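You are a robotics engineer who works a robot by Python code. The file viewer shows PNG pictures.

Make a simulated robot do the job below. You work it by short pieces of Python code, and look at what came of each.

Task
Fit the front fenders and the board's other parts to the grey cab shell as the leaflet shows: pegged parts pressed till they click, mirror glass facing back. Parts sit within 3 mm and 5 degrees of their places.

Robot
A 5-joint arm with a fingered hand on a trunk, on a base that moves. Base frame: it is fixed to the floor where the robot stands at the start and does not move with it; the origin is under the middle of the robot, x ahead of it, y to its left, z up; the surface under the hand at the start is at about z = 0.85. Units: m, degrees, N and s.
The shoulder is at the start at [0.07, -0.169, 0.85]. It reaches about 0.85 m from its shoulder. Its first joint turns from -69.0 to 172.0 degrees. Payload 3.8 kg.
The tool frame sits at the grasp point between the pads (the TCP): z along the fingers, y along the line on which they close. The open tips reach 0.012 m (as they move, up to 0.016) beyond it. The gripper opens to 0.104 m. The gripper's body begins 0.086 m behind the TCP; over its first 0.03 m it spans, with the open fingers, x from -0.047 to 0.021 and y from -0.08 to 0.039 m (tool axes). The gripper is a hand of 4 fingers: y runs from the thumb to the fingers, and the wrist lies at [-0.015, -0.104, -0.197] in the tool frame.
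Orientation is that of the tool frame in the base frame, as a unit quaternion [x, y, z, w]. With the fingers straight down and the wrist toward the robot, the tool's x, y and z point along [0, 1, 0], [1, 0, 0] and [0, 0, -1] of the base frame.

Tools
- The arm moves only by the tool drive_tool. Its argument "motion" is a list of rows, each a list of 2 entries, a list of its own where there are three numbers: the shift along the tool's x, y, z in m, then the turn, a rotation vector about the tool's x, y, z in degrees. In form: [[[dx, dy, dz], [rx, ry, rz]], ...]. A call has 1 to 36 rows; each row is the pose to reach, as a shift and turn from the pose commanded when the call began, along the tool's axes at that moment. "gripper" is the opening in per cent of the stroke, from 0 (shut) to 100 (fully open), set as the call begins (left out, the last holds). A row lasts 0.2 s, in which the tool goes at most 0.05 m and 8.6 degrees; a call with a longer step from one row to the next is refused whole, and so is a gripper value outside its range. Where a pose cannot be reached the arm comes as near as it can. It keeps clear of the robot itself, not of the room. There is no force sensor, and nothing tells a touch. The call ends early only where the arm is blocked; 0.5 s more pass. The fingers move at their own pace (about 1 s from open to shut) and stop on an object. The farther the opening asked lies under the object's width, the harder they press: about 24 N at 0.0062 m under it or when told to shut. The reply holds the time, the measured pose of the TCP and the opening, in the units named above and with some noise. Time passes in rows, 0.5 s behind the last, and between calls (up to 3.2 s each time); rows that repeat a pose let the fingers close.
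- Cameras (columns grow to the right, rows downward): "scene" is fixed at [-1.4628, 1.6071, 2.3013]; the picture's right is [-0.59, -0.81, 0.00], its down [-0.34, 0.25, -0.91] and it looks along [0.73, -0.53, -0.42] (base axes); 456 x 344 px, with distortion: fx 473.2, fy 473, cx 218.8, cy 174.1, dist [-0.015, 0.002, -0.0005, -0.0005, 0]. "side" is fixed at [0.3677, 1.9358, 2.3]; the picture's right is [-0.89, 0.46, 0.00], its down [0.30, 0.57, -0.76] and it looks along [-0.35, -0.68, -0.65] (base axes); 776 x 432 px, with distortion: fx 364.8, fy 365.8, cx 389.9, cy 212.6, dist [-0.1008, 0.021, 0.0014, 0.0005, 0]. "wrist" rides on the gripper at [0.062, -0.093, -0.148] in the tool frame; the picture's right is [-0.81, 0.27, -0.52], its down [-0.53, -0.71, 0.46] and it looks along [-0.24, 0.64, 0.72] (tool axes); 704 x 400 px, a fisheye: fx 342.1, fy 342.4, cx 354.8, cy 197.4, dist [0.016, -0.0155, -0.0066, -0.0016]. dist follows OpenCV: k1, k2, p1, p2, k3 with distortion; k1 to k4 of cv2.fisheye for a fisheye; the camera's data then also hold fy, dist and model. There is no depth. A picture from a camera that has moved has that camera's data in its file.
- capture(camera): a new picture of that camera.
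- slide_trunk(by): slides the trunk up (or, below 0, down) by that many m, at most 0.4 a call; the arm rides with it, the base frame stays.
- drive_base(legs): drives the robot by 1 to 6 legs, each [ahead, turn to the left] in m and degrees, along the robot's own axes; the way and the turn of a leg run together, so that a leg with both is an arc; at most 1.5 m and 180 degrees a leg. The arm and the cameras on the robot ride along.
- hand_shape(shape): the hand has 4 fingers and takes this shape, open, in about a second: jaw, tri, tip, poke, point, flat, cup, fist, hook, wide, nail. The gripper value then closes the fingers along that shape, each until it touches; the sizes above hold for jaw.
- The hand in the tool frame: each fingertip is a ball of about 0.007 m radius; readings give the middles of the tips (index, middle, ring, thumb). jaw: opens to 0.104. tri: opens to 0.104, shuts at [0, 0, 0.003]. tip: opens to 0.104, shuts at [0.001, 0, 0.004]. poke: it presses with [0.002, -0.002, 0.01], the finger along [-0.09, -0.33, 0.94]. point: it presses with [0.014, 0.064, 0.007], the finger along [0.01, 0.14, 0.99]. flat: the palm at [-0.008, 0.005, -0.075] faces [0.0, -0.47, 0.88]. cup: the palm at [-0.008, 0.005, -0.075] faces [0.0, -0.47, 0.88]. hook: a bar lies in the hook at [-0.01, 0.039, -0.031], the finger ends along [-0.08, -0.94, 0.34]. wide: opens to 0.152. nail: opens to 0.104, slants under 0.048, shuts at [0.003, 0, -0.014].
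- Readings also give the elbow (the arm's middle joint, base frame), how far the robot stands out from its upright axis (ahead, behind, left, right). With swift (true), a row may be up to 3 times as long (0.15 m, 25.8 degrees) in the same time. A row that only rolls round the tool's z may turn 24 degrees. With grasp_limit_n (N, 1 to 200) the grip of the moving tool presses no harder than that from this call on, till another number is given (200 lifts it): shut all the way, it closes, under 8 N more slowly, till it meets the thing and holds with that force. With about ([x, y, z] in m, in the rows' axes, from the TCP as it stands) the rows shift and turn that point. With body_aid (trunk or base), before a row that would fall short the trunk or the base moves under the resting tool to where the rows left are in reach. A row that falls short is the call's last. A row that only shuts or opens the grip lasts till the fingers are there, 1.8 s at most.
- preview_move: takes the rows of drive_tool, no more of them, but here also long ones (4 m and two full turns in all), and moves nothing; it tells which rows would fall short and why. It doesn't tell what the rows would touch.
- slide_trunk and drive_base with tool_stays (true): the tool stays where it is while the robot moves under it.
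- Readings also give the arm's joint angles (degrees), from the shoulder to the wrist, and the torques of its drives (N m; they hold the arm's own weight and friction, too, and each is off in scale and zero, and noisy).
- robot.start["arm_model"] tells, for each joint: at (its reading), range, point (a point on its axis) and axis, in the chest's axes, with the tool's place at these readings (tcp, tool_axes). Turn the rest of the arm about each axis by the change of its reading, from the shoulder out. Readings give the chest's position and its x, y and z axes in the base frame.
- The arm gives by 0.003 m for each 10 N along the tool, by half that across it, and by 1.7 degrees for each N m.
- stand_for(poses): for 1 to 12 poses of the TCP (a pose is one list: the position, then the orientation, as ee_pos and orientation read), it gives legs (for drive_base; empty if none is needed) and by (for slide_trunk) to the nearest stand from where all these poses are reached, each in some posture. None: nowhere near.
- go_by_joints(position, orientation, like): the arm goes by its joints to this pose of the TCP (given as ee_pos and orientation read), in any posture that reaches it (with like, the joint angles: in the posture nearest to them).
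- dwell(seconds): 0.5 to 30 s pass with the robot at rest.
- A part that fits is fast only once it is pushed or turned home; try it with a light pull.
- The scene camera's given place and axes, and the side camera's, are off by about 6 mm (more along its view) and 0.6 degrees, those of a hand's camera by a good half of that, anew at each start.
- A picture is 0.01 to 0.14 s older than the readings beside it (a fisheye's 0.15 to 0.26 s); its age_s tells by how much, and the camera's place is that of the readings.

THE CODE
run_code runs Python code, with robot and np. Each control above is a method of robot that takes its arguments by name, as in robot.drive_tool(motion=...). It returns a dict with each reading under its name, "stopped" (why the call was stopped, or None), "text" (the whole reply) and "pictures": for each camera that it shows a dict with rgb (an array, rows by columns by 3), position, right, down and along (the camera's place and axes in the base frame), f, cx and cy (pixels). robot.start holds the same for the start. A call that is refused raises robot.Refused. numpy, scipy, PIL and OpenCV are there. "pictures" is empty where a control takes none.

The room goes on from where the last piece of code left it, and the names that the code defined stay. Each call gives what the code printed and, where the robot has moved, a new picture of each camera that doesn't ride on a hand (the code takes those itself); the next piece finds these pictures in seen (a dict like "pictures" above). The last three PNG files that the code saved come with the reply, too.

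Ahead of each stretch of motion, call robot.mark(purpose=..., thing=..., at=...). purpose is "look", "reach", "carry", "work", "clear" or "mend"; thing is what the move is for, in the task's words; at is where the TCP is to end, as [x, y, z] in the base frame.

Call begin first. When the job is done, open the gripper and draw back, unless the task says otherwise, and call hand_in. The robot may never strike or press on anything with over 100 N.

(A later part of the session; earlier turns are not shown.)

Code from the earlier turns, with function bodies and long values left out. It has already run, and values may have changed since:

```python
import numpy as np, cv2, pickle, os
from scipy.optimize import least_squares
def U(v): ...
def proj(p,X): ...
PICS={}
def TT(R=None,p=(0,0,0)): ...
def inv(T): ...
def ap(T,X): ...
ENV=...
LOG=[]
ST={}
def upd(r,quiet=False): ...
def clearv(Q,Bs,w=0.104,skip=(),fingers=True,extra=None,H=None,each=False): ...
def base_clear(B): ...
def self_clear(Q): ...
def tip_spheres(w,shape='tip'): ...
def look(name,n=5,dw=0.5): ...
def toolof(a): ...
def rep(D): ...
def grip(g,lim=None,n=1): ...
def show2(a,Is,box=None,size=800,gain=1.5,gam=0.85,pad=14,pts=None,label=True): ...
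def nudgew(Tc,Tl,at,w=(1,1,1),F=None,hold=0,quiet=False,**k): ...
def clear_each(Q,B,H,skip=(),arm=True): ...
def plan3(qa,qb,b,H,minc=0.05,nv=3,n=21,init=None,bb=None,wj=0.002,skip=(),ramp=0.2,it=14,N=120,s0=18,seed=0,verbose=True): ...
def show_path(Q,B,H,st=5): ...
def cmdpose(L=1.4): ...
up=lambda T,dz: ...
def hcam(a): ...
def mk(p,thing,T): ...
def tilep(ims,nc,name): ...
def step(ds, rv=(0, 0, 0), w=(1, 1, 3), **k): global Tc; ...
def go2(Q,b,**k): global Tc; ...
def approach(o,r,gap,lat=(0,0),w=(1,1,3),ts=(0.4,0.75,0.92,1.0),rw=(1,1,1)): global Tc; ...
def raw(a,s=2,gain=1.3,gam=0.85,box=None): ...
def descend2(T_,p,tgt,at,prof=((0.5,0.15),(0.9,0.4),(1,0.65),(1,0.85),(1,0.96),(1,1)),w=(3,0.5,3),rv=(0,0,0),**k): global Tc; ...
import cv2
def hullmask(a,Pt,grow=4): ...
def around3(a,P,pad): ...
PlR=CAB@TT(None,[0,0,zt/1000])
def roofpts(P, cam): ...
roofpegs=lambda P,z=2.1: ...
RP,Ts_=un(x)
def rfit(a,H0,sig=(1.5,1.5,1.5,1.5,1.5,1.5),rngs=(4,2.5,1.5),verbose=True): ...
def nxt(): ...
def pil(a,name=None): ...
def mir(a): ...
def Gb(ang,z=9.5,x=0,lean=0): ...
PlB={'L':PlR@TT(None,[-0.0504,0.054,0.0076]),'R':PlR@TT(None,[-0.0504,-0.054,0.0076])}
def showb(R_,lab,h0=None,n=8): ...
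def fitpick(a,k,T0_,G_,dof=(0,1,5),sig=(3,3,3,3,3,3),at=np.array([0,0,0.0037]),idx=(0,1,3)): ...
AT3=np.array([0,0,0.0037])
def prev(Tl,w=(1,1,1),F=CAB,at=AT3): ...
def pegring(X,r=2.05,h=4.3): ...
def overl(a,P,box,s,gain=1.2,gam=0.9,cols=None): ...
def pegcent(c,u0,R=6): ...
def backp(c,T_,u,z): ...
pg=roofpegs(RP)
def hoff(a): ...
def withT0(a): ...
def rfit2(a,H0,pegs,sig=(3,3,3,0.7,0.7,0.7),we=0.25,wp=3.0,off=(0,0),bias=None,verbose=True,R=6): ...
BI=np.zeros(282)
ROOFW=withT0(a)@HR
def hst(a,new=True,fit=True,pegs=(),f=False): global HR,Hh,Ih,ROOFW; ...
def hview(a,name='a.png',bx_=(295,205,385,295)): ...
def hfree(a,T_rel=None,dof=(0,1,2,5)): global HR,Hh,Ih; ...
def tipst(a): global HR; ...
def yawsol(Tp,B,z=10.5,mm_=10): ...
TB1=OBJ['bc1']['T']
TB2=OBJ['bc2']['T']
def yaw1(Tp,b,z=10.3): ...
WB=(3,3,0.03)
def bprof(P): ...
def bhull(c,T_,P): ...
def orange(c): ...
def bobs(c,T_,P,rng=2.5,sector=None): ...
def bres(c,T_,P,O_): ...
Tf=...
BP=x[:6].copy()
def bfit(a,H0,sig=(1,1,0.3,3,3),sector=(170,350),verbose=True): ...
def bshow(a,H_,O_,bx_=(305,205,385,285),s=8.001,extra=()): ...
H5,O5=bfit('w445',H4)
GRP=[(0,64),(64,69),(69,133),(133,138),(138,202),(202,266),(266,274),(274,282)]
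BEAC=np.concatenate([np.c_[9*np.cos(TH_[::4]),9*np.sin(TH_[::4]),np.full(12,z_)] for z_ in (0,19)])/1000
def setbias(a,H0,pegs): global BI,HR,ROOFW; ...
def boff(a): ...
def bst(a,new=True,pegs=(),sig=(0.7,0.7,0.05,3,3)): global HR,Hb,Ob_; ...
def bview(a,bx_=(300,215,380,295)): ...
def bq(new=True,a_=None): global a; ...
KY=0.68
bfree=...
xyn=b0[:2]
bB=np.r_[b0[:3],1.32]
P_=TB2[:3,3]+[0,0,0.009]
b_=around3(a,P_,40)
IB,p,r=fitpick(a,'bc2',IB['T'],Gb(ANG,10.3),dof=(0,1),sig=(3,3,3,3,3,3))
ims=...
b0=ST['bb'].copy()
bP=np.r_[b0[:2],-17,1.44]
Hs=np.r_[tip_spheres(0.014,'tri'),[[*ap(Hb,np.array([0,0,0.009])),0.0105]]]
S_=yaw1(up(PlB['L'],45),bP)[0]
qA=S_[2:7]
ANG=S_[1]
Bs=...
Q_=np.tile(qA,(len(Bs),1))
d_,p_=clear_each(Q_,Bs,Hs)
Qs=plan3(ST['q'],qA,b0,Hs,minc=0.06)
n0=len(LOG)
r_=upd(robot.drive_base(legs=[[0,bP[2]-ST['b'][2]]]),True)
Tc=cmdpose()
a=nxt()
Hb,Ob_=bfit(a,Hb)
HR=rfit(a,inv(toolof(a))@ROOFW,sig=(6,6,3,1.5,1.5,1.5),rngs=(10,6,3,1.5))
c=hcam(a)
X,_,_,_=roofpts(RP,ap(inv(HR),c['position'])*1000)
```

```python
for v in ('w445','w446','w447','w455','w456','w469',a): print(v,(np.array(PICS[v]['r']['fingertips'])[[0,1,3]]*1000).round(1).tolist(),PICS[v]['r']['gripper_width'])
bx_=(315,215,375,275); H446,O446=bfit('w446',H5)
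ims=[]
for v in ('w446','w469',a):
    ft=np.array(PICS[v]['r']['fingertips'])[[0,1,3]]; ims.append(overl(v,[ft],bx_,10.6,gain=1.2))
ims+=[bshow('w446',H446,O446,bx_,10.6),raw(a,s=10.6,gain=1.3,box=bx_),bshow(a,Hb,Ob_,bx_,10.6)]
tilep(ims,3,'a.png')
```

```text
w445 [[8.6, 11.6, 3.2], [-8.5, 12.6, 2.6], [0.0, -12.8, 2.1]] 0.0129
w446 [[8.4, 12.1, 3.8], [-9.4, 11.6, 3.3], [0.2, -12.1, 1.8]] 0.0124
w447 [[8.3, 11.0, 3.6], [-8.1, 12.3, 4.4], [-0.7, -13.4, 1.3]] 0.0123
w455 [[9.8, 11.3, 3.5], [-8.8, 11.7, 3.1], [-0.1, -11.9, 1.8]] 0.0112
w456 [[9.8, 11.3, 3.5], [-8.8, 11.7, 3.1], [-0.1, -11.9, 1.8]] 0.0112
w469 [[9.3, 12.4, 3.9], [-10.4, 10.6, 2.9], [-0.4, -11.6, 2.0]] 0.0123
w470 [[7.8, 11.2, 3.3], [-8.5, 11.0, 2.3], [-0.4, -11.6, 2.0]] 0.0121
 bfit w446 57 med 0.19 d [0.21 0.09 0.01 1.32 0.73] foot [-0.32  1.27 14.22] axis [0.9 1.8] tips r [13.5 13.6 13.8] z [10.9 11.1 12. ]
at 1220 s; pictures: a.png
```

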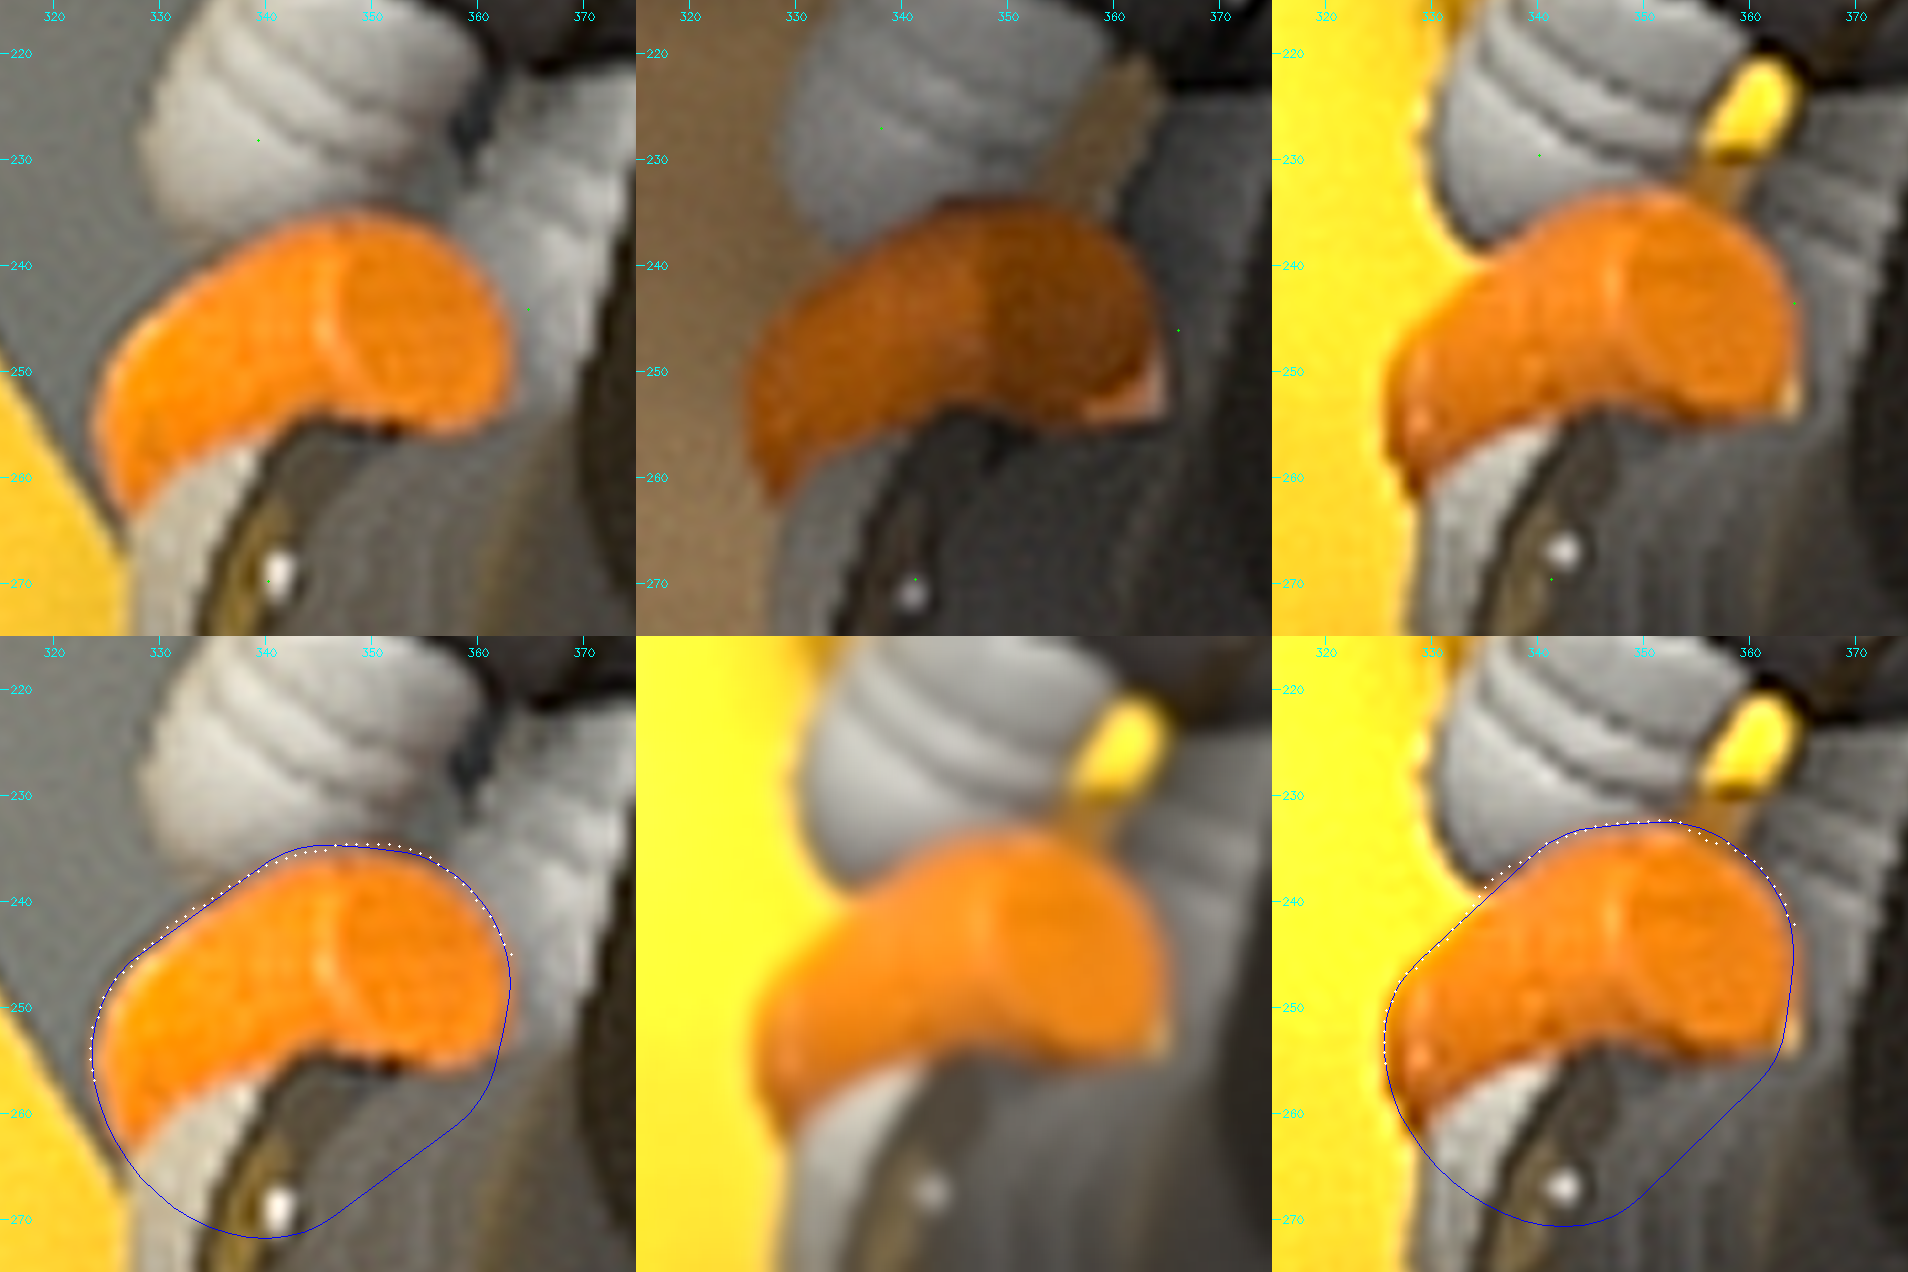

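```python
def bobs(c,T_,P,rng=2.5,sector=None):
    V,E=bhull(c,T_,P); V=np.r_[V,V[:1]]; s=np.r_[0,np.cumsum(np.linalg.norm(np.diff(V,axis=0),axis=1))]; t=np.arange(0,s[-1],1.0); U=np.c_[np.interp(t,s,V[:,0]),np.interp(t,s,V[:,1])]
    tg=np.roll(U,-1,0)-np.roll(U,1,0); tg/=np.linalg.norm(tg,axis=1)[:,None]; n=np.c_[tg[:,1],-tg[:,0]]; n*=np.sign(((U-U.mean(0))*n).sum(1))[:,None]
    L=((c['rgb'].astype(np.float32)/255)**2.2); ss=np.arange(-3,3.01,0.25); d=np.zeros(len(U))
    for it in range(3):
        W=(U[:,None]+(ss[None]+d[:,None])[...,None]*n[:,None]).astype(np.float32); pr=cv2.remap(L,W[...,0],W[...,1],cv2.INTER_LINEAR)
        ci=pr[:,:3].mean(1); co=pr[:,-3:].mean(1)
        # take out the beacon's own shading: use the part of the outside colour that is at right angles to orange
        e=ci/np.linalg.norm(ci,axis=1)[:,None]; v=co-(co*e).sum(1)[:,None]*e; k=np.linalg.norm(v,axis=1); f=(pr*v[:,None]).sum(2)/(k**2+1e-9)[:,None]
        d=np.clip(d+3-np.trapezoid(np.clip(f,-0.2,1.2),ss,axis=1),-rng,rng)
    ang=np.degrees(np.arctan2(n[:,1],n[:,0]))%360; ok=(k>0.012)&(np.abs(d)<rng)&(ci[:,1]<0.45*ci[:,0])
    if sector is not None: ok&=((ang-sector[0])%360<(sector[1]-sector[0])%360)
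    return (U+d[:,None]*n)[ok]
BP0=np.array([8.6,8.5,8.2,5.7,18.8,7.0]); vs_=['w442','w443','w467','w468']; Tb0=[inv(withT0(v))@TT(None,T_[:3,3]) for v,T_ in zip(vs_,[TB1@TT(None,[0,0.002,0])]*2+[TB2@TT(None,[0.0005,0.0016,0]),TB2@TT(None,[0.0017,-0.0005,0])])]; x=np.r_[BP0,np.zeros(8)]
for rng in (3,2.5,2):
    Ob=[bobs(hcam(v),Tf(x,i),x[:6],rng,sector=(100,350) if v in('w442','w467') else (100,60)) for i,v in enumerate(vs_)]
    s=least_squares(lambda x:np.r_[np.concatenate([bres(hcam(v),Tf(x,i),x[:6],Ob[i]) for i,v in enumerate(vs_)]),(x[:6]-BP0)*[1,1,1,2,3,1]],x,loss='soft_l1',f_scale=0.3); x=s.x
BPold=BP.copy(); BP=x[:6].copy(); print('profile',BP.round(2),x[6:].round(2),'med',np.median(np.abs(s.fun)).round(2),[len(o_) for o_ in Ob])
HRl=HR.copy(); Hb2=Hb.copy(); H1=TT(H5[:3,:3],[-0.001,0.002,0.0142]); ims=[]
for v in ('w456','w458','w459','w463','w464'):
    PICS[v]['mask']=PICS[v]['mask0']*(1-hullmask(v,ap(H1,BEAC),3)); Hr_=rfit2(v,inv(withT0(v))@ROOFW,(),sig=(2,2,1.5,0.4,0.4,0.4),we=1.0,bias=BI,verbose=False)[0]; PICS[v]['mask']=PICS[v]['mask0']
    H_,O_=bfit(v,H1,sig=(1,1,0.02,4,4)); P=inv(Hr_)@H_; o_=P[:3,3]*1000-roofpegs(RP,0)[1]; print('    foot',o_.round(2),'on axis %.2f'%(o_[2]-o_[1]/KY),'tilt',np.degrees([-P[1,2],P[0,2]]).round(1))
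ims.append(bshow(v,H_,O_,bx_,10.6)); bfree('w466',1,sector=(80,350))
for v in ('w469',a):
  for z_ in (0.0142,0.0132): H_,O_=bfit(v,TT(H5[:3,:3],[-0.001,0.002,z_]),sig=(1,1,0.02,4,4))
  ims.append(bshow(v,H_,O_,bx_,10.6))
tilep(ims,3,'a.png'); Hb=H_; Ob_=O_
PI=0; setbias(a,HRl,(0,)); o,r=boff(a)
```

```text
profile [ 8.64  8.73  8.04  5.8  18.99  6.76] [ 0.07 -0.06 -0.8  -0.41 -0.24  0.34 -0.14  0.42] med 0.2 [62, 93, 63, 83]
 bfit w456 56 med 0.24 d [ 0.09  1.52 -0.   -0.47  3.99] foot [ 0.2   0.97 14.2 ] axis [3.4 4.5] tips r [13.  13.8 13.8] z [12.  11.3 11.3]
    foot [0.17 1.   3.05] on axis 1.57 tilt [1.7 4.3]
 bfit w458 52 med 0.27 d [-0.03  1.36 -0.   -0.64  0.24] foot [ 0.17  1.6  14.23] axis [2.6 0.8] tips r [11.5 13.9 14.2] z [11.4 11.6 11.2]
    foot [0.63 0.34 1.34] on axis 0.84 tilt [-1.1  1.6]
 bfit w459 53 med 0.21 d [ 0.1   1.39 -0.   -0.89  1.27] foot [ 0.13  1.54 14.23] axis [3.1 1.8] tips r [13.5 13.9 14.3] z [11.3 11.6 12.5]
    foot [0.43 0.42 1.28] on axis 0.66 tilt [-0.6  2.4]
 bfit w463 50 med 0.23 d [ 0.33  1.34  0.   -1.34  0.03] foot [ 0.13  2.02 14.24] axis [3.2 0.5] tips r [13.3 14.4 14.2] z [11.1 10.8 11.8]
    foot [0.65 0.42 1.58] on axis 0.97 tilt [-1.7  2. ]
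 bfit w464 51 med 0.28 d [ 0.07  1.15 -0.   -1.04  4.26] foot [-0.28  1.03 14.18] axis [4.1 4.6] tips r [13.2 14.4 14. ] z [11.8 11.4 10.7]
    foot [0.03 0.95 1.59] on axis 0.20 tilt [1.5 4.9]
 rfit2 w466 d [-0.63 -0.01  0.84 -0.49  0.17 -0.14] pegres [] {'left': (59, -0.5), 'right': (50, -0.38), 'rear': (63, 0.1), 'visor': (39, -0.35)}
 bfit w466 69 med 0.08 d [0.2  0.01 0.29 1.56 1.32] foot [ 0.36  0.22 53.15] axis [1.2 2.9] tips r [23.2 24.  27.7] z [50.  49.4 48.5]
beacon vs peg [-0.06  0.31  0.3 ] [ 1.56  1.32 -0.  ]
 bfit w469 56 med 0.13 d [0.75 0.4  0.   0.5  2.31] foot [-0.44  2.17 14.21] axis [2.1 3.1] tips r [13.4 13.  14.4] z [11.2 11.4 11.4]
 bfit w469 57 med 0.14 d [ 0.17  0.93  0.   -0.05  1.73] foot [-0.15  1.6  13.22] axis [2.4 2.4] tips r [13.8 13.7 13.7] z [10.2 10.2 10.6]
 bfit w470 53 med 0.42 d [ 0.4   0.34  0.   -0.96 -0.53] foot [-0.72  2.45 14.21] axis [2.7 0. ] tips r [11.8 11.9 14.1] z [11.3 11.5 12.2]
 bfit w470 53 med 0.38 d [-0.15  0.87 -0.   -1.48 -0.94] foot [-0.43  1.88 13.21] axis [ 3.1 -0.5] tips r [12.2 12.6 13.4] z [10.3 10.4 11.3]
 rfit2 w470 d [-0.08 -0.2   0.22  0.12  0.07  0.03] pegres [-0.53  0.01] {'left': (64, -0.86), 'fl': (5, 0.17), 'rear': (59, 0.07), 'visor': (58, 0.19), 'vl': (8, 0.3), 'vr': (2, 0.44)}
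w470 foot (roof axes) [[1.48, -2.05, 42.78]] tilt [-2.8  1.5  0. ] tips z [52.7 53.7 54. ] roof vs kin [ 1.44 -2.49  2.76] [-0.01  0.05  0.47] w 0.0121 F [0. 0. 0.] cmd-meas [-0.   1.6  0.4]
at 1220 s; pictures: a.png
```

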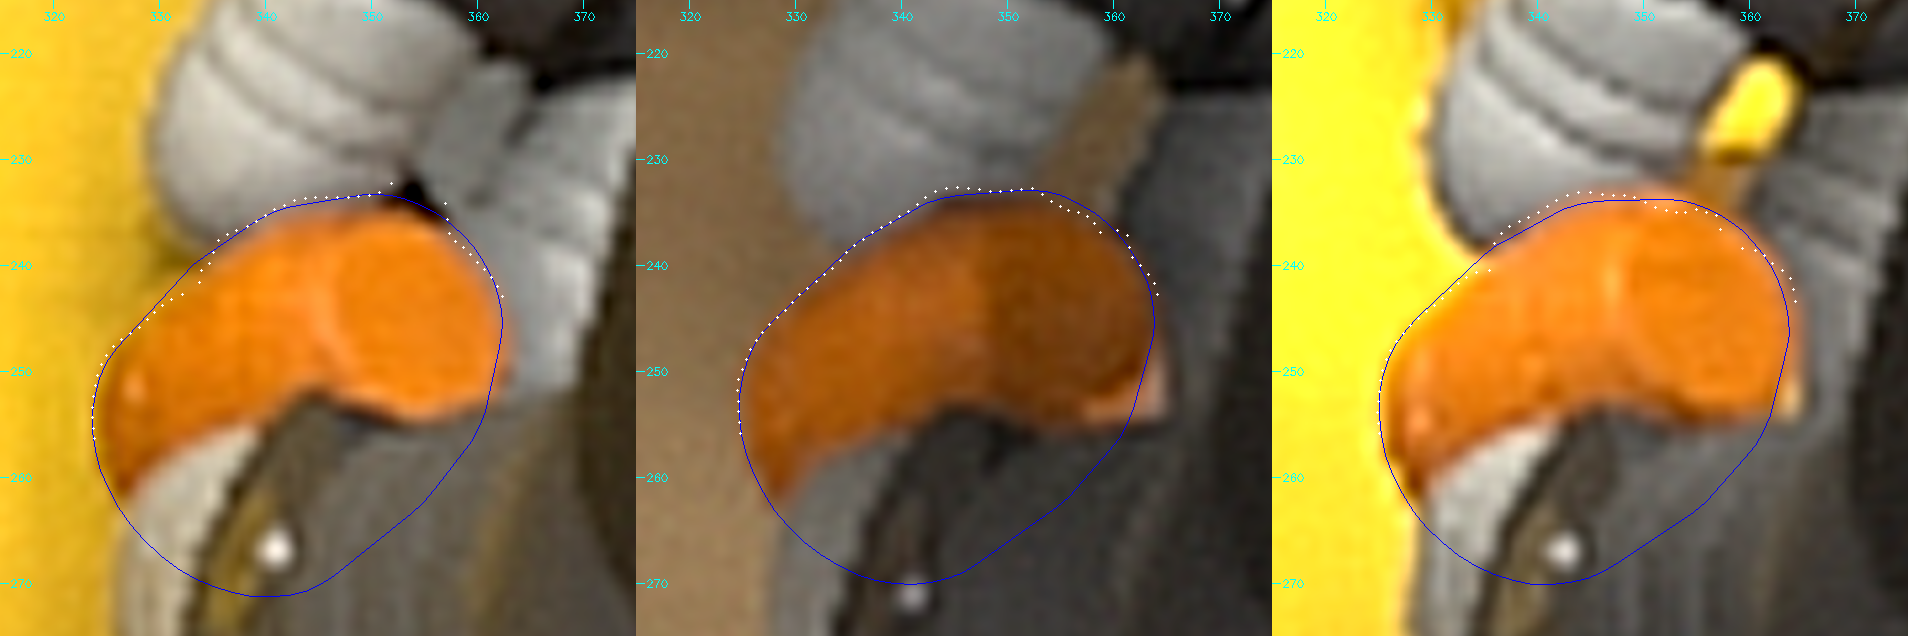

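```python
def bobs(c,T_,P,rng=2.5,sector=None):
    V,E=bhull(c,T_,P); V=np.r_[V,V[:1]]; s=np.r_[0,np.cumsum(np.linalg.norm(np.diff(V,axis=0),axis=1))]; t=np.arange(0,s[-1],1.0); U=np.c_[np.interp(t,s,V[:,0]),np.interp(t,s,V[:,1])]
    tg=np.roll(U,-1,0)-np.roll(U,1,0); tg/=np.linalg.norm(tg,axis=1)[:,None]; n=np.c_[tg[:,1],-tg[:,0]]; n*=np.sign(((U-U.mean(0))*n).sum(1))[:,None]
    ss=np.arange(-rng-2,rng+2.01,0.25); W=(U[:,None]+ss[None,:,None]*n[:,None]).astype(np.float32); pr=cv2.remap(orange(c),W[...,0],W[...,1],cv2.INTER_LINEAR)
    gr=pr[:,:-4]-pr[:,4:]; sc=ss[2:-2]; m=(gr*(np.abs(sc)<=rng)).argmax(1); gm=gr[np.arange(len(U)),m]; w=np.clip(gr-0.25*gm[:,None],0,None)*(np.abs(sc[None]-sc[m][:,None])<=1.75); d=(w*sc).sum(1)/(w.sum(1)+1e-9)
    ang=np.degrees(np.arctan2(n[:,1],n[:,0]))%360; ok=gm>0.03
    if sector is not None: ok&=((ang-sector[0])%360<(sector[1]-sector[0])%360)
    return (U+d[:,None]*n)[ok]
BP=BPold.copy(); Hb,Ob_=bfit(a,TT(Hb2[:3,:3],[-0.001,0.0017,0.0133]),sig=(1,1,0.02,3,3))
def setbias(a,H0,pegs):
    global HR,BI,ROOFW
    PICS[a].setdefault('mask0',PICS[a]['mask'].copy()); PICS[a]['mask']=PICS[a]['mask0']*(1-hullmask(a,ap(Hb,BEAC),3))
    HR,o_,e_=rfit2(a,H0,pegs,we=0.15,wp=5,R=5.5,sig=(3,3,1.2,0.4,0.4,0.5)); BI=np.zeros(282); PICS[a]['mask']=PICS[a]['mask0']
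    for lo,hi in GRP:
        k_=(o_['k']>=lo)&(o_['k']<hi)
        if k_.any(): BI[lo:hi]=np.median(e_[k_])
    ROOFW=withT0(a)@HR
setbias(a,HR,(0,)); o,r=boff(a); RT=np.array([-1.8,2.3,0])
approach(o,r-RT,24,lat=(0,0),w=WB,ts=(0.35,0.7,0.92,1.0),rw=(0.5,0.5,0))
a=nxt(); o,r=bst(a); setbias(a,HR,(0,)); o,r=boff(a); base_=LOG[-2:]; ims=[bshow(a,Hb,Ob_,(300,215,380,295),11.001,extra=[ap(HR,pegring(roofpegs(RP,0)[PI])/1000)])]
approach(o,r-RT,6.5,lat=(0,0),w=WB,ts=(0.4,0.75,0.93,1.0),rw=(0.5,0.5,0))
o,r,cc=bq(); _=boff(a); ims.append(bshow(a,Hb,Ob_,(300,215,380,295),11.001,extra=[ap(HR,pegring(roofpegs(RP,0)[PI])/1000),ap(Hb,pegring(np.zeros(3),2.05,0)/1000)])); tilep(ims,2,'a.png')
print((ap(inv(Hb),np.array(PICS[a]['r']['fingertips'])[[0,1,3]])*1000).round(1).tolist(),(ap(inv(HR),hcam(a)['position'])*1000-roofpegs(RP,0)[0]).round(0))
```

```text
bfit w470 56 med 0.18 d [-0.15  0.15 -0.   -0.7   0.15] foot [-1.06  1.53 13.28] axis [4.4 5.8] tips r [11.7 11.8 14.2] z [11.6 11.3  9.9]
 rfit2 w470 d [-0.04 -0.13  0.1   0.04  0.04  0.06] pegres [-0.05  0.  ] {'left': (64, -1.19), 'fl': (5, 0.22), 'rear': (59, 0.1), 'visor': (57, 0.17), 'vl': (8, -0.27), 'vr': (2, 0.81)}
w470 foot (roof axes) [[0.87, -2.05, 42.51]] tilt [0.1 7.2 0. ] tips z [52.5 53.5 53.7] roof vs kin [ 1.4  -2.68  2.89] [0.03 0.09 0.53] w 0.0121 F [0. 0. 0.] cmd-meas [-0.   1.6  0.4]
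end q [ 27.   10.  105.9 -94.5  15.2] mm 0.00 deg [ 0.  -0.   0.4]
nudge t 1220.9 None w 0.0121 tq [12.69  3.18  7.15  1.    0.09] []
 rfit2 w471 d [ 0.71 -2.33 -1.56 -1.04 -0.61 -0.57] pegres [] {'left': (62, -0.97), 'fl': (5, 0.03), 'rear': (44, 0.3), 'visor': (60, 0.27), 'vl': (8, -1.18), 'vr': (5, 0.55)}
 bfit w471 56 med 0.14 d [-0.04  0.05 -0.   -0.56 -0.51] foot [-1.09  1.6  13.28] axis [4.7 5.2] tips r [11.8 11.8 14.2] z [11.5 11.1 10.1]
w471 foot (roof axes) [[-0.86, 2.82, 26.57]] tilt [-0.6  5.2  0. ] tips z [36.9 37.6 37.5] roof vs kin [ 2.22 -4.63  0.76] [-1.01 -0.53 -0.04] w 0.0121 F [ 0.1 -0.7 -0.7] cmd-meas [ 1.1 -1.2 -0.6]
 rfit2 w471 d [0.03 0.87 0.18 0.09 0.11 0.3 ] pegres [-0.06  0.  ] {'left': (63, -0.36), 'fl': (5, 0.47), 'rear': (42, 0.43), 'visor': (60, 0.22), 'vl': (8, -1.4), 'vr': (5, 0.53)}
w471 foot (roof axes) [[-0.65, 2.53, 26.09]] tilt [-0.6  5.1  0. ] tips z [36.5 37.2 37. ] roof vs kin [ 2.23 -4.01  1.03] [-0.92 -0.41  0.26] w 0.0121 F [ 0.1 -0.7 -0.7] cmd-meas [ 1.1 -1.2 -0.6]
end q [ 24.2  10.2 105.  -89.5  16.1] mm 0.00 deg [-0.    0.   -0.13]
nudge t 1222.4 None w 0.0116 tq [11.67  3.27  6.79  0.98  0.11] []
w472 foot [ 0.15 -0.81  6.85] z on axis 8.04 tilt [-1.3 -2.3] tcp [-1.7   1.28 16.34] cmd-cam [-1.15  1.13 -1.2 ] F [ 0.4  0.1 -1.4] w 0.0116
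w472 foot (roof axes) [[0.15, -0.81, 6.85]] tilt [-1.3 -2.3  0. ] tips z [17.5 18.1 17.4] roof vs kin [ 0.21 -3.25  0.95] [-0.87 -0.5   0.06] w 0.0116 F [ 0.4  0.1 -1.4] cmd-meas [ 1.  -0.6 -0.3]
[[11.4, 4.4, 10.2], [5.1, -10.6, 10.9], [-12.9, 5.3, 11.2]] [-51. 109. 165.]
at 1223 s; pictures: scene, side, a.png
```

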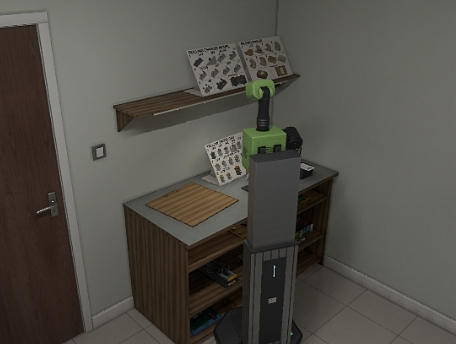

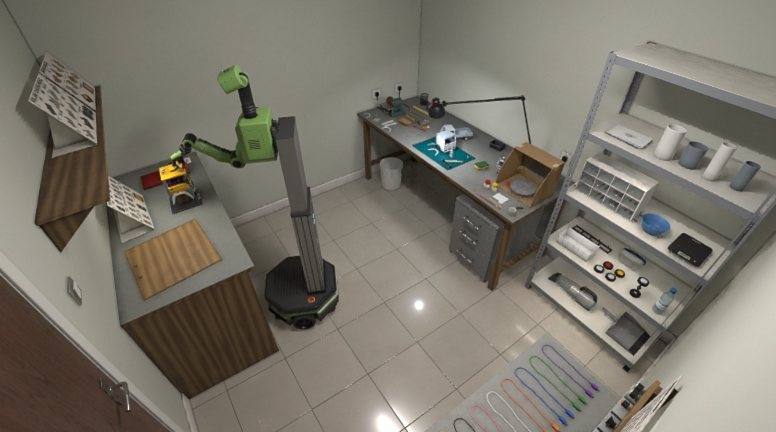

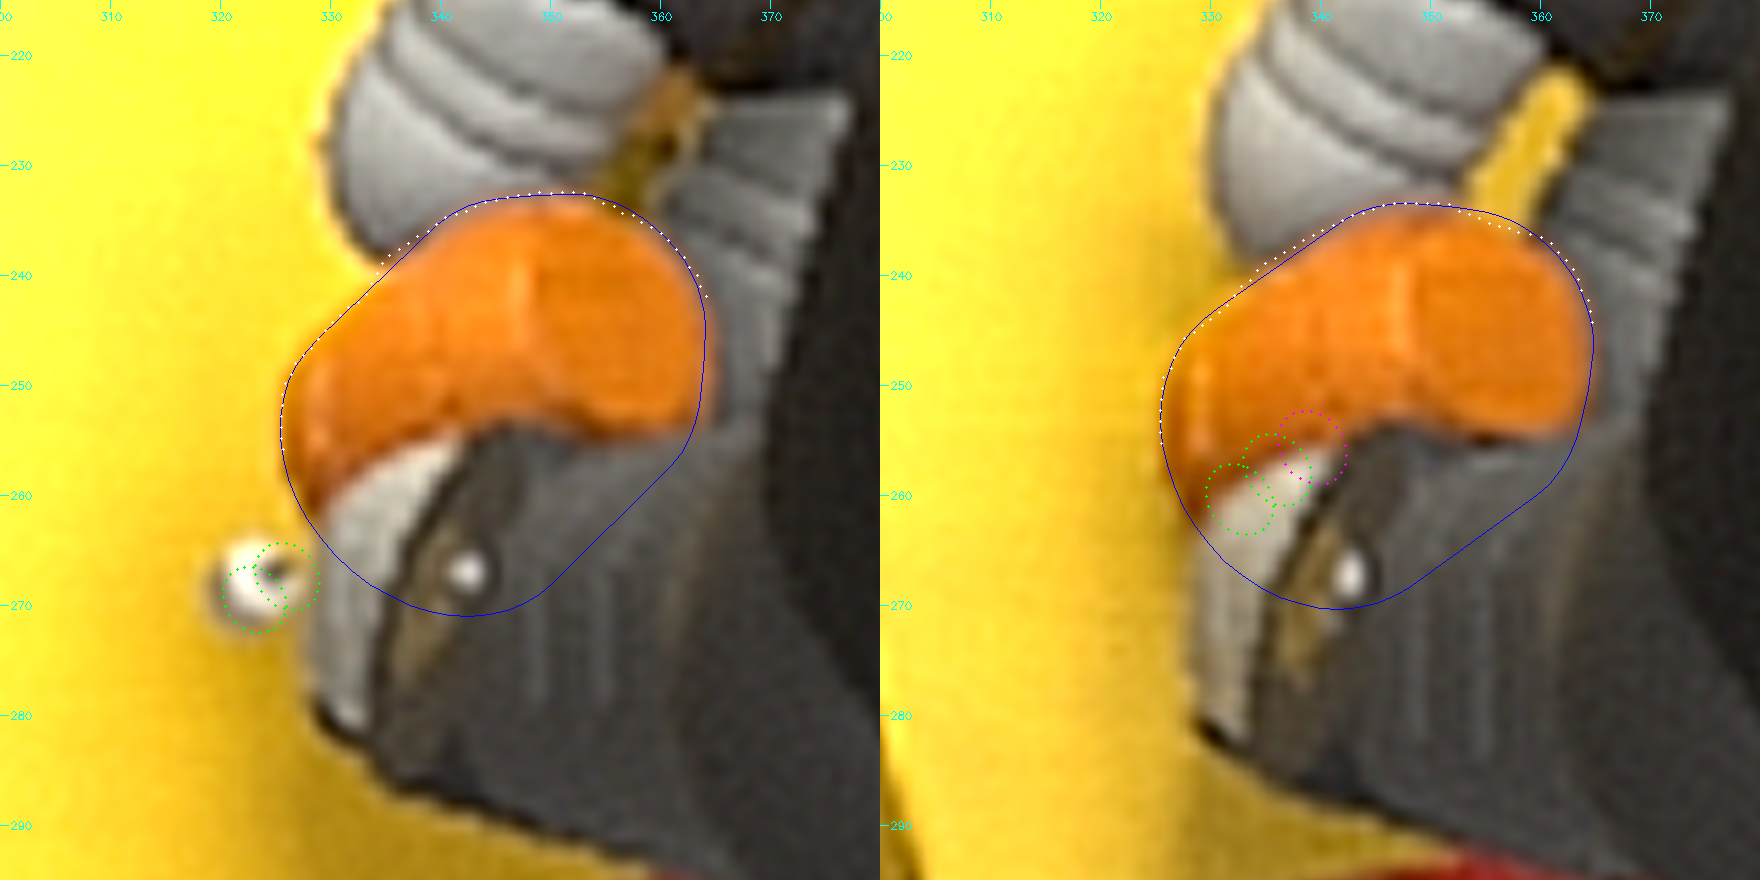

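```python
BI[0:64]=-1.1; o,r,cc=bq(False); Hbk=Hb.copy()
mk('work','beacon',up(Tc,-6.5))
d_=np.r_[-o[0,:2],-(o[0,2]-5.0)]; step([d_*[0.7,0.7,0.4],d_],rv=(0,2,0),w=WB); o,r,cc=bq(); cc0=cc.copy()
if np.hypot(*o[0,:2])<1.1:
    d_=np.r_[-o[0,:2]*0.7,-(o[0,2]-0.8)]; step([d_*[1,1,0.25],d_*[1,1,0.6],d_],w=WB); o,r,cc=bq()
bview(a)
```

```text
w472 foot [ 0.15 -0.25  7.37] z on axis 7.74 tilt [-1.2 -2.3] tcp [-1.72  1.84 16.87] cmd-cam [-1.13  0.57 -1.73] F [ 0.4  0.1 -1.4] w 0.0116
end q [ 25.2   9.9 103.7 -90.7  14.1] mm 0.00 deg [ 0.   -0.    1.26]
nudge t 1223.6 None w 0.0117 tq [12.1   1.77  6.04  0.52  0.02] []
w473 foot [ 0.55 -2.87  5.17] z on axis 9.38 tilt [-1.  -1.8] tcp [-1.27 -0.71 14.68] cmd-cam [-1.43  3.33 -1.85] F [ 0.3  1.7 -2.9] w 0.0117
at 1224 s; pictures: scene, side, a.png
```

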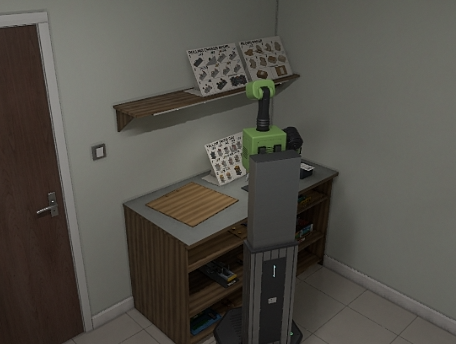

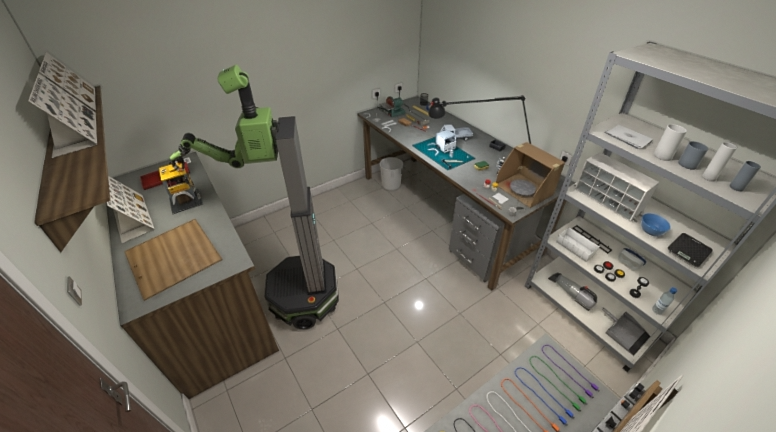

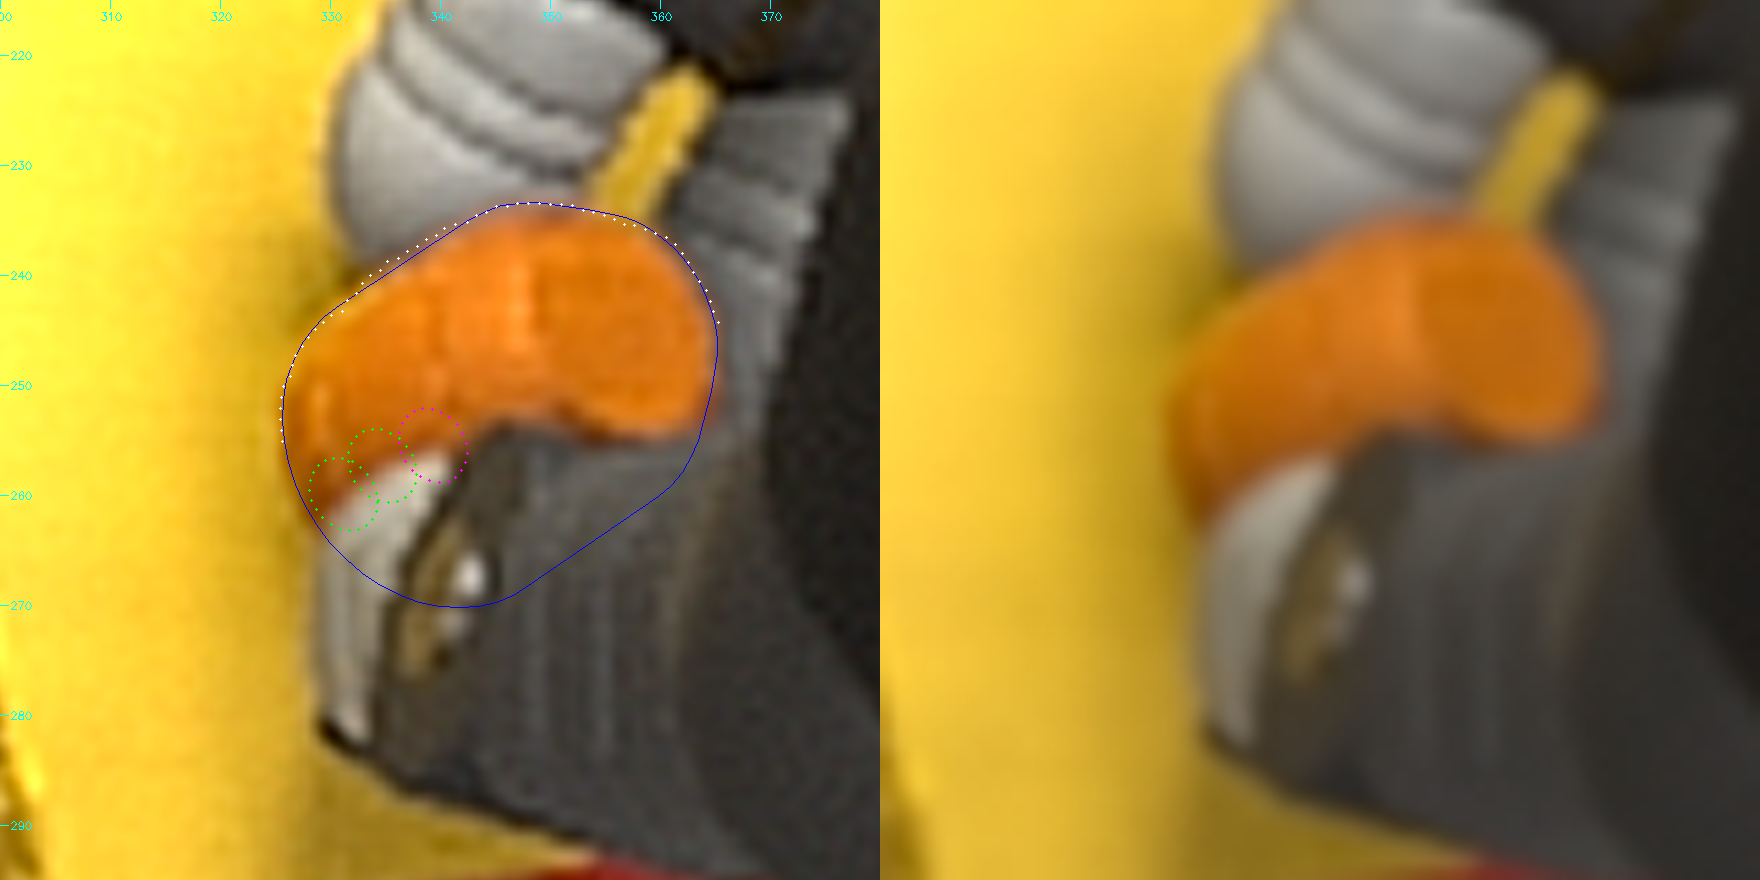

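```python
HRs={}; ims=[]
for v in ('w470','w471','w472','w473'):
    PICS[v]['mask']=PICS[v]['mask0']*(1-hullmask(v,ap(Hb,BEAC),3)); Hr_,o_,e_=rfit2(v,inv(withT0(v))@ROOFW,(),sig=(2,2,1.5,0.4,0.4,0.4),we=1.0,bias=BI); PICS[v]['mask']=PICS[v]['mask0']; HRs[v]=Hr_
    c=hcam(v); X=roofpts(RP,ap(inv(Hr_),c['position'])*1000)[0]; u=proj(c,ap(Hr_,np.array([[-0.058,0.066,0.007]])))[0].astype(int); b_=(u[0]-38,u[1]-45,u[0]+38,u[1]+45)
    im=overl(v,[ap(Hr_,X/1000),ap(Hr_,pegring(roofpegs(RP,0)[0])/1000)],b_,6.501,gain=1.0)
    for w_ in (o_['uv']-b_[:2])*6.501: cv2.circle(im,(int(w_[0]),int(w_[1])),1,(0,0,255),-1)
    ims.append(im)
for v in ('w470','w471','w472','w473'):
    c=hcam(v); Hr_=HRs[v]; u=proj(c,ap(Hr_,np.array([[0.04,0.05,0.007]])))[0].astype(int); b_=(u[0]-65,u[1]-50,u[0]+65,u[1]+70); X=roofpts(RP,ap(inv(Hr_),c['position'])*1000)[0]; ims.append(overl(v,[ap(Hr_,X/1000)],b_,3.801,gain=1.0))
tilep(ims[:4],4,'a.png'); tilep(ims[4:],4,'b.png')
```

```text
rfit2 w470 d [-0.88  0.72  1.67  0.24 -0.23  0.13] pegres [] {'left': (64, -1.48), 'fl': (5, 0.35), 'rear': (57, 0.41), 'visor': (59, 0.32), 'vl': (8, 0.56), 'vr': (3, 0.53)}
 rfit2 w471 d [-0.06  0.98  0.46  0.22  0.29 -0.11] pegres [] {'left': (63, -1.52), 'fl': (5, 0.23), 'rear': (47, 0.58), 'visor': (60, 0.32), 'vl': (8, -0.56), 'vr': (5, 0.5)}
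 rfit2 w472 d [-2.03 -0.13 -0.   -0.03 -0.32 -0.27] pegres [] {'left': (63, -1.07), 'fl': (5, 0.34), 'rear': (43, 0.58), 'visor': (58, 0.46), 'vl': (8, -1.68), 'vr': (8, 0.43)}
 rfit2 w473 d [-0.38  1.79  0.47  0.01  0.49 -0.12] pegres [] {'left': (64, -1.6), 'fl': (5, 0.25), 'rear': (40, 0.66), 'visor': (64, 0.35), 'vl': (8, 0.85), 'vr': (8, 0.47)}
at 1224 s; pictures: a.png, b.png
```

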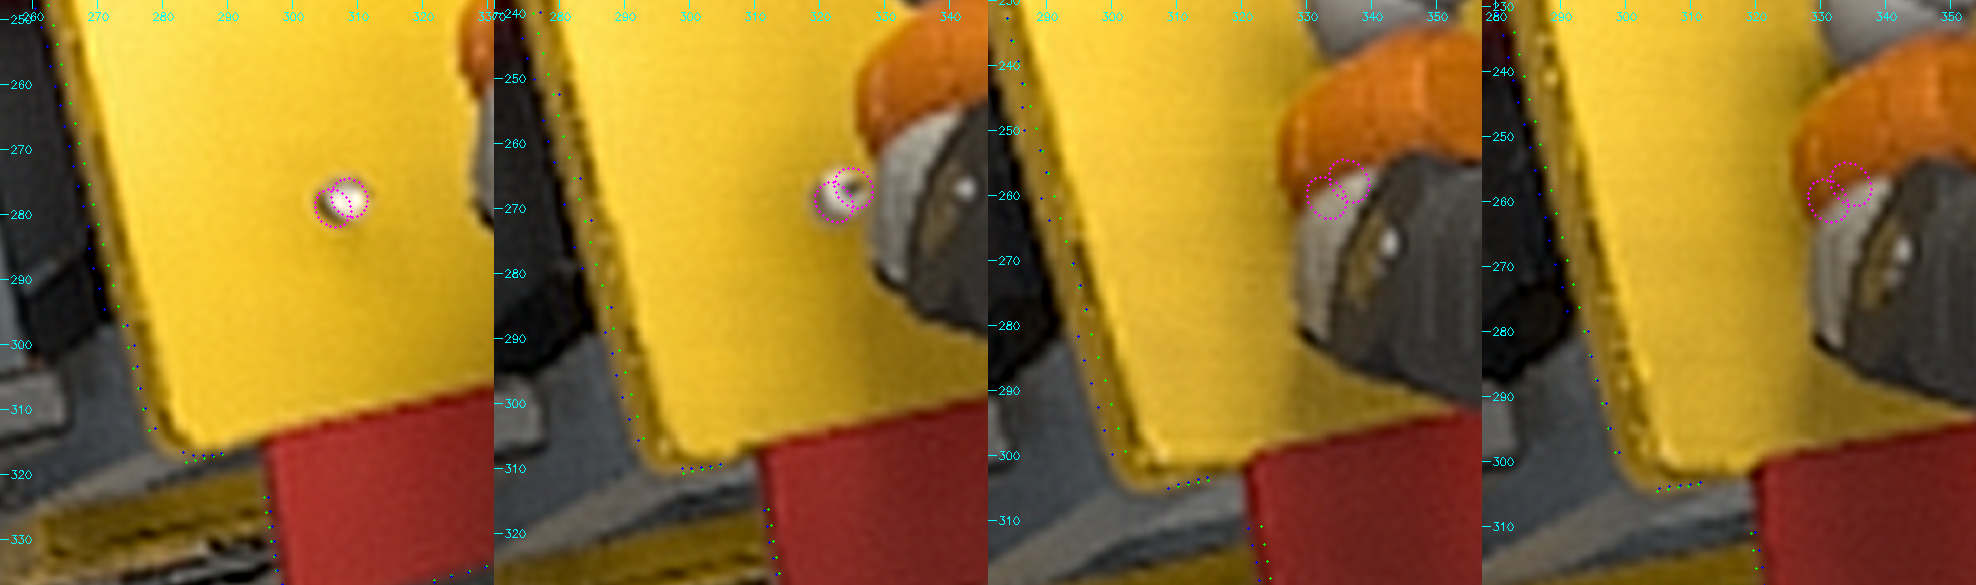

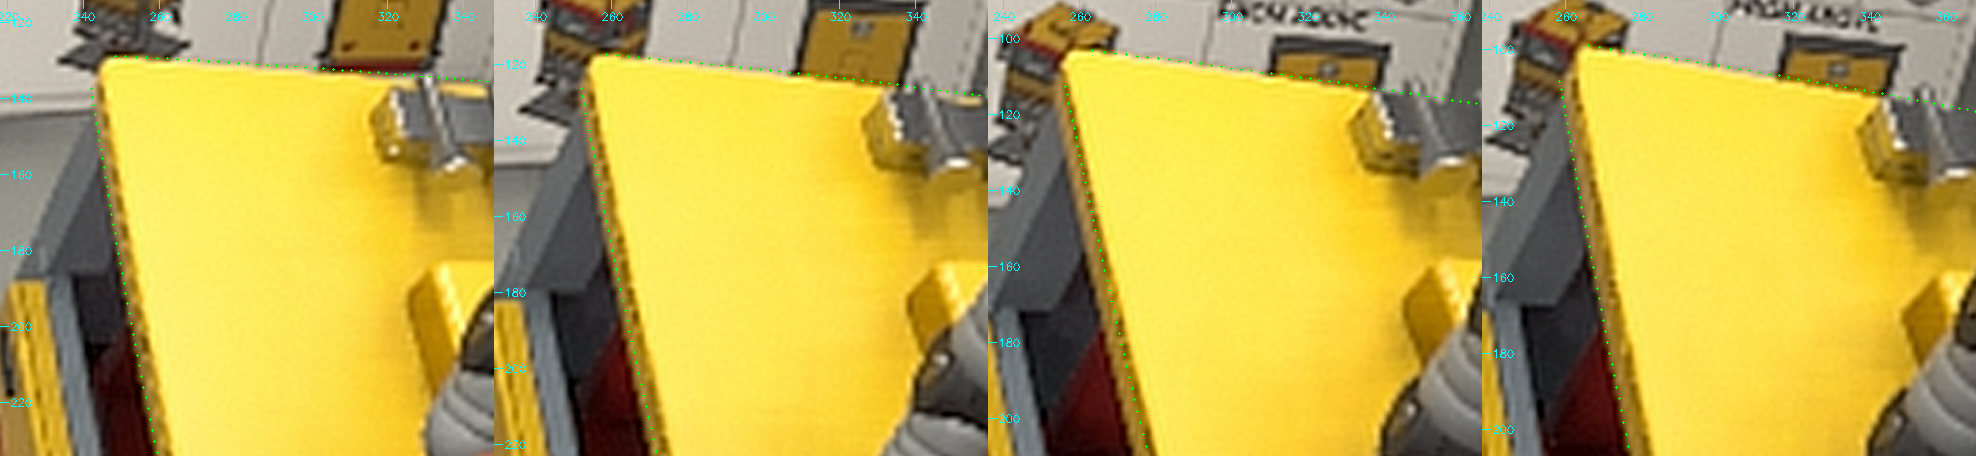

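```python
gx,gy=np.meshgrid(np.arange(-92,-66,0.25),np.arange(52,75,0.25),indexing='ij'); gz=np.where(gx<-RP['hl'],RP['vz']+(gx+RP['hl']+RP['vl'])/RP['vl']*(RP['va']-RP['vz']),RP['t'])
def patch(v,Hr_,dx=0,dy=0):
    c=hcam(v); uv=proj(c,ap(Hr_,np.c_[gx.ravel()+dx,gy.ravel()+dy,gz.ravel()]/1000)).reshape(*gx.shape,2).astype(np.float32); im=cv2.remap(c['rgb'].astype(np.float32),uv[...,0],uv[...,1],cv2.INTER_LINEAR)
    return np.stack([im[...,0]-im[...,1],im[...,1]-im[...,2]],-1)/(im[...,0:1]*0.5+70)
MSK=((gx<-75)&(gx>-88)&(gy>62)&(gy<73))|((gx>-77)&(gx<-68)&(gy>56)&(gy<66))
Href=HRs['w470']; c=hcam('w470'); u=pegcent(c,proj(c,ap(Href,pg[0][None]/1000))[0],5.5); pe=backp(c,Href,u,RP['t']+2.1)-pg[0]; print('w470 peg',u.round(2),pe.round(2)); Href=Href@TT(None,[pe[0]/1000,pe[1]/1000,0]); PREF=patch('w470',Href)
def refine(v,Hr_):
    def f(x):
        P_=patch(v,Hr_,x[0],x[1]); return np.concatenate([(P_[...,j][MSK]*x[2+j]+x[4+j]-PREF[...,j][MSK]) for j in (0,1)])
    s=min((least_squares(f,[0.01,y0,1,1,0,0],diff_step=None,x_scale=[1,1,.3,.3,.1,.1],jac=lambda x:np.stack([(f(x+e*h)-f(x-e*h))/(2*h) for e,h in zip(np.eye(6),[.25,.25,.01,.01,.01,.01])],1),max_nfev=20) for y0 in (-1.5,0.01,1.5)),key=lambda s:s.cost)
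    return Hr_@TT(None,[s.x[0]/1000,s.x[1]/1000,0]),s.x[:2]
ims=[]
for v in ('w470','w471','w472','w473'):
    H_,d_=refine(v,HRs[v]); Hv=bfit(v,Hb,sig=(0.7,0.7,0.02,3,3),verbose=False)[0]; print(v,'shift',d_.round(2),'foot',((inv(H_)@Hv)[:3,3]*1000-roofpegs(RP,0)[0]).round(2),'roof vs kin',*rep(inv(PlR)@withT0(v)@H_))
    u=proj(hcam(v),ap(H_,pg[0][None]/1000))[0].astype(int); ims.append(overl(v,[ap(H_,pegring(roofpegs(RP,0)[0])/1000),ap(Hv,pegring(np.zeros(3),2.05,0)/1000)],(u[0]-15,u[1]-15,u[0]+15,u[1]+15),16.001,gain=1.0))
tilep(ims,4,'a.png')
def bst(a,new=True,pegs=(),sig=(0.7,0.7,0.05,3,3)):
    global HR,Hb,Ob_
    if new: look(a,5,0.5)
    PICS[a].setdefault('mask0',PICS[a]['mask'].copy()); PICS[a]['mask']=PICS[a]['mask0']*(1-hullmask(a,ap(Hb,BEAC),3))
    HR=rfit2(a,inv(withT0(a))@ROOFW,pegs,sig=(2,2,1.5,0.4,0.4,0.4),we=1.0,bias=BI,R=5.5)[0]; PICS[a]['mask']=PICS[a]['mask0']; HR=refine(a,HR)[0]
    Hb,Ob_=bfit(a,Hb,sig=sig); return boff(a)
ROOFW=withT0('w473')@H_; print('hand tilt',np.degrees((inv(H_)[:3,:3]@[0,0,-1])[[1,0]]*[-1,1]).round(1))
```

```text
w470 peg [308.01 277.65] [ 0.35 -0.5   0.  ]
w470 shift [ 0.35 -0.5 ] foot [ 1.27 -1.75 44.24] roof vs kin [ 1.73 -3.86  2.48] [-0.68 -0.64  0.39]
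w471 shift [-0.25  0.34] foot [-0.43  1.02 24.95] roof vs kin [ 1.87 -2.56  1.73] [-0.7  -0.12  0.15]
w472 shift [-0.03  0.99] foot [ 0.25 -1.27  7.37] roof vs kin [ 0.22 -2.92  0.7 ] [-0.95 -0.73 -0.01]
w473 shift [-0.45 -0.52] foot [ 1.07 -2.4   5.17] roof vs kin [ 1.33 -2.63  1.93] [-0.91  0.07  0.14]
hand tilt [-0.9 -2. ]
at 1224 s; pictures: a.png
```

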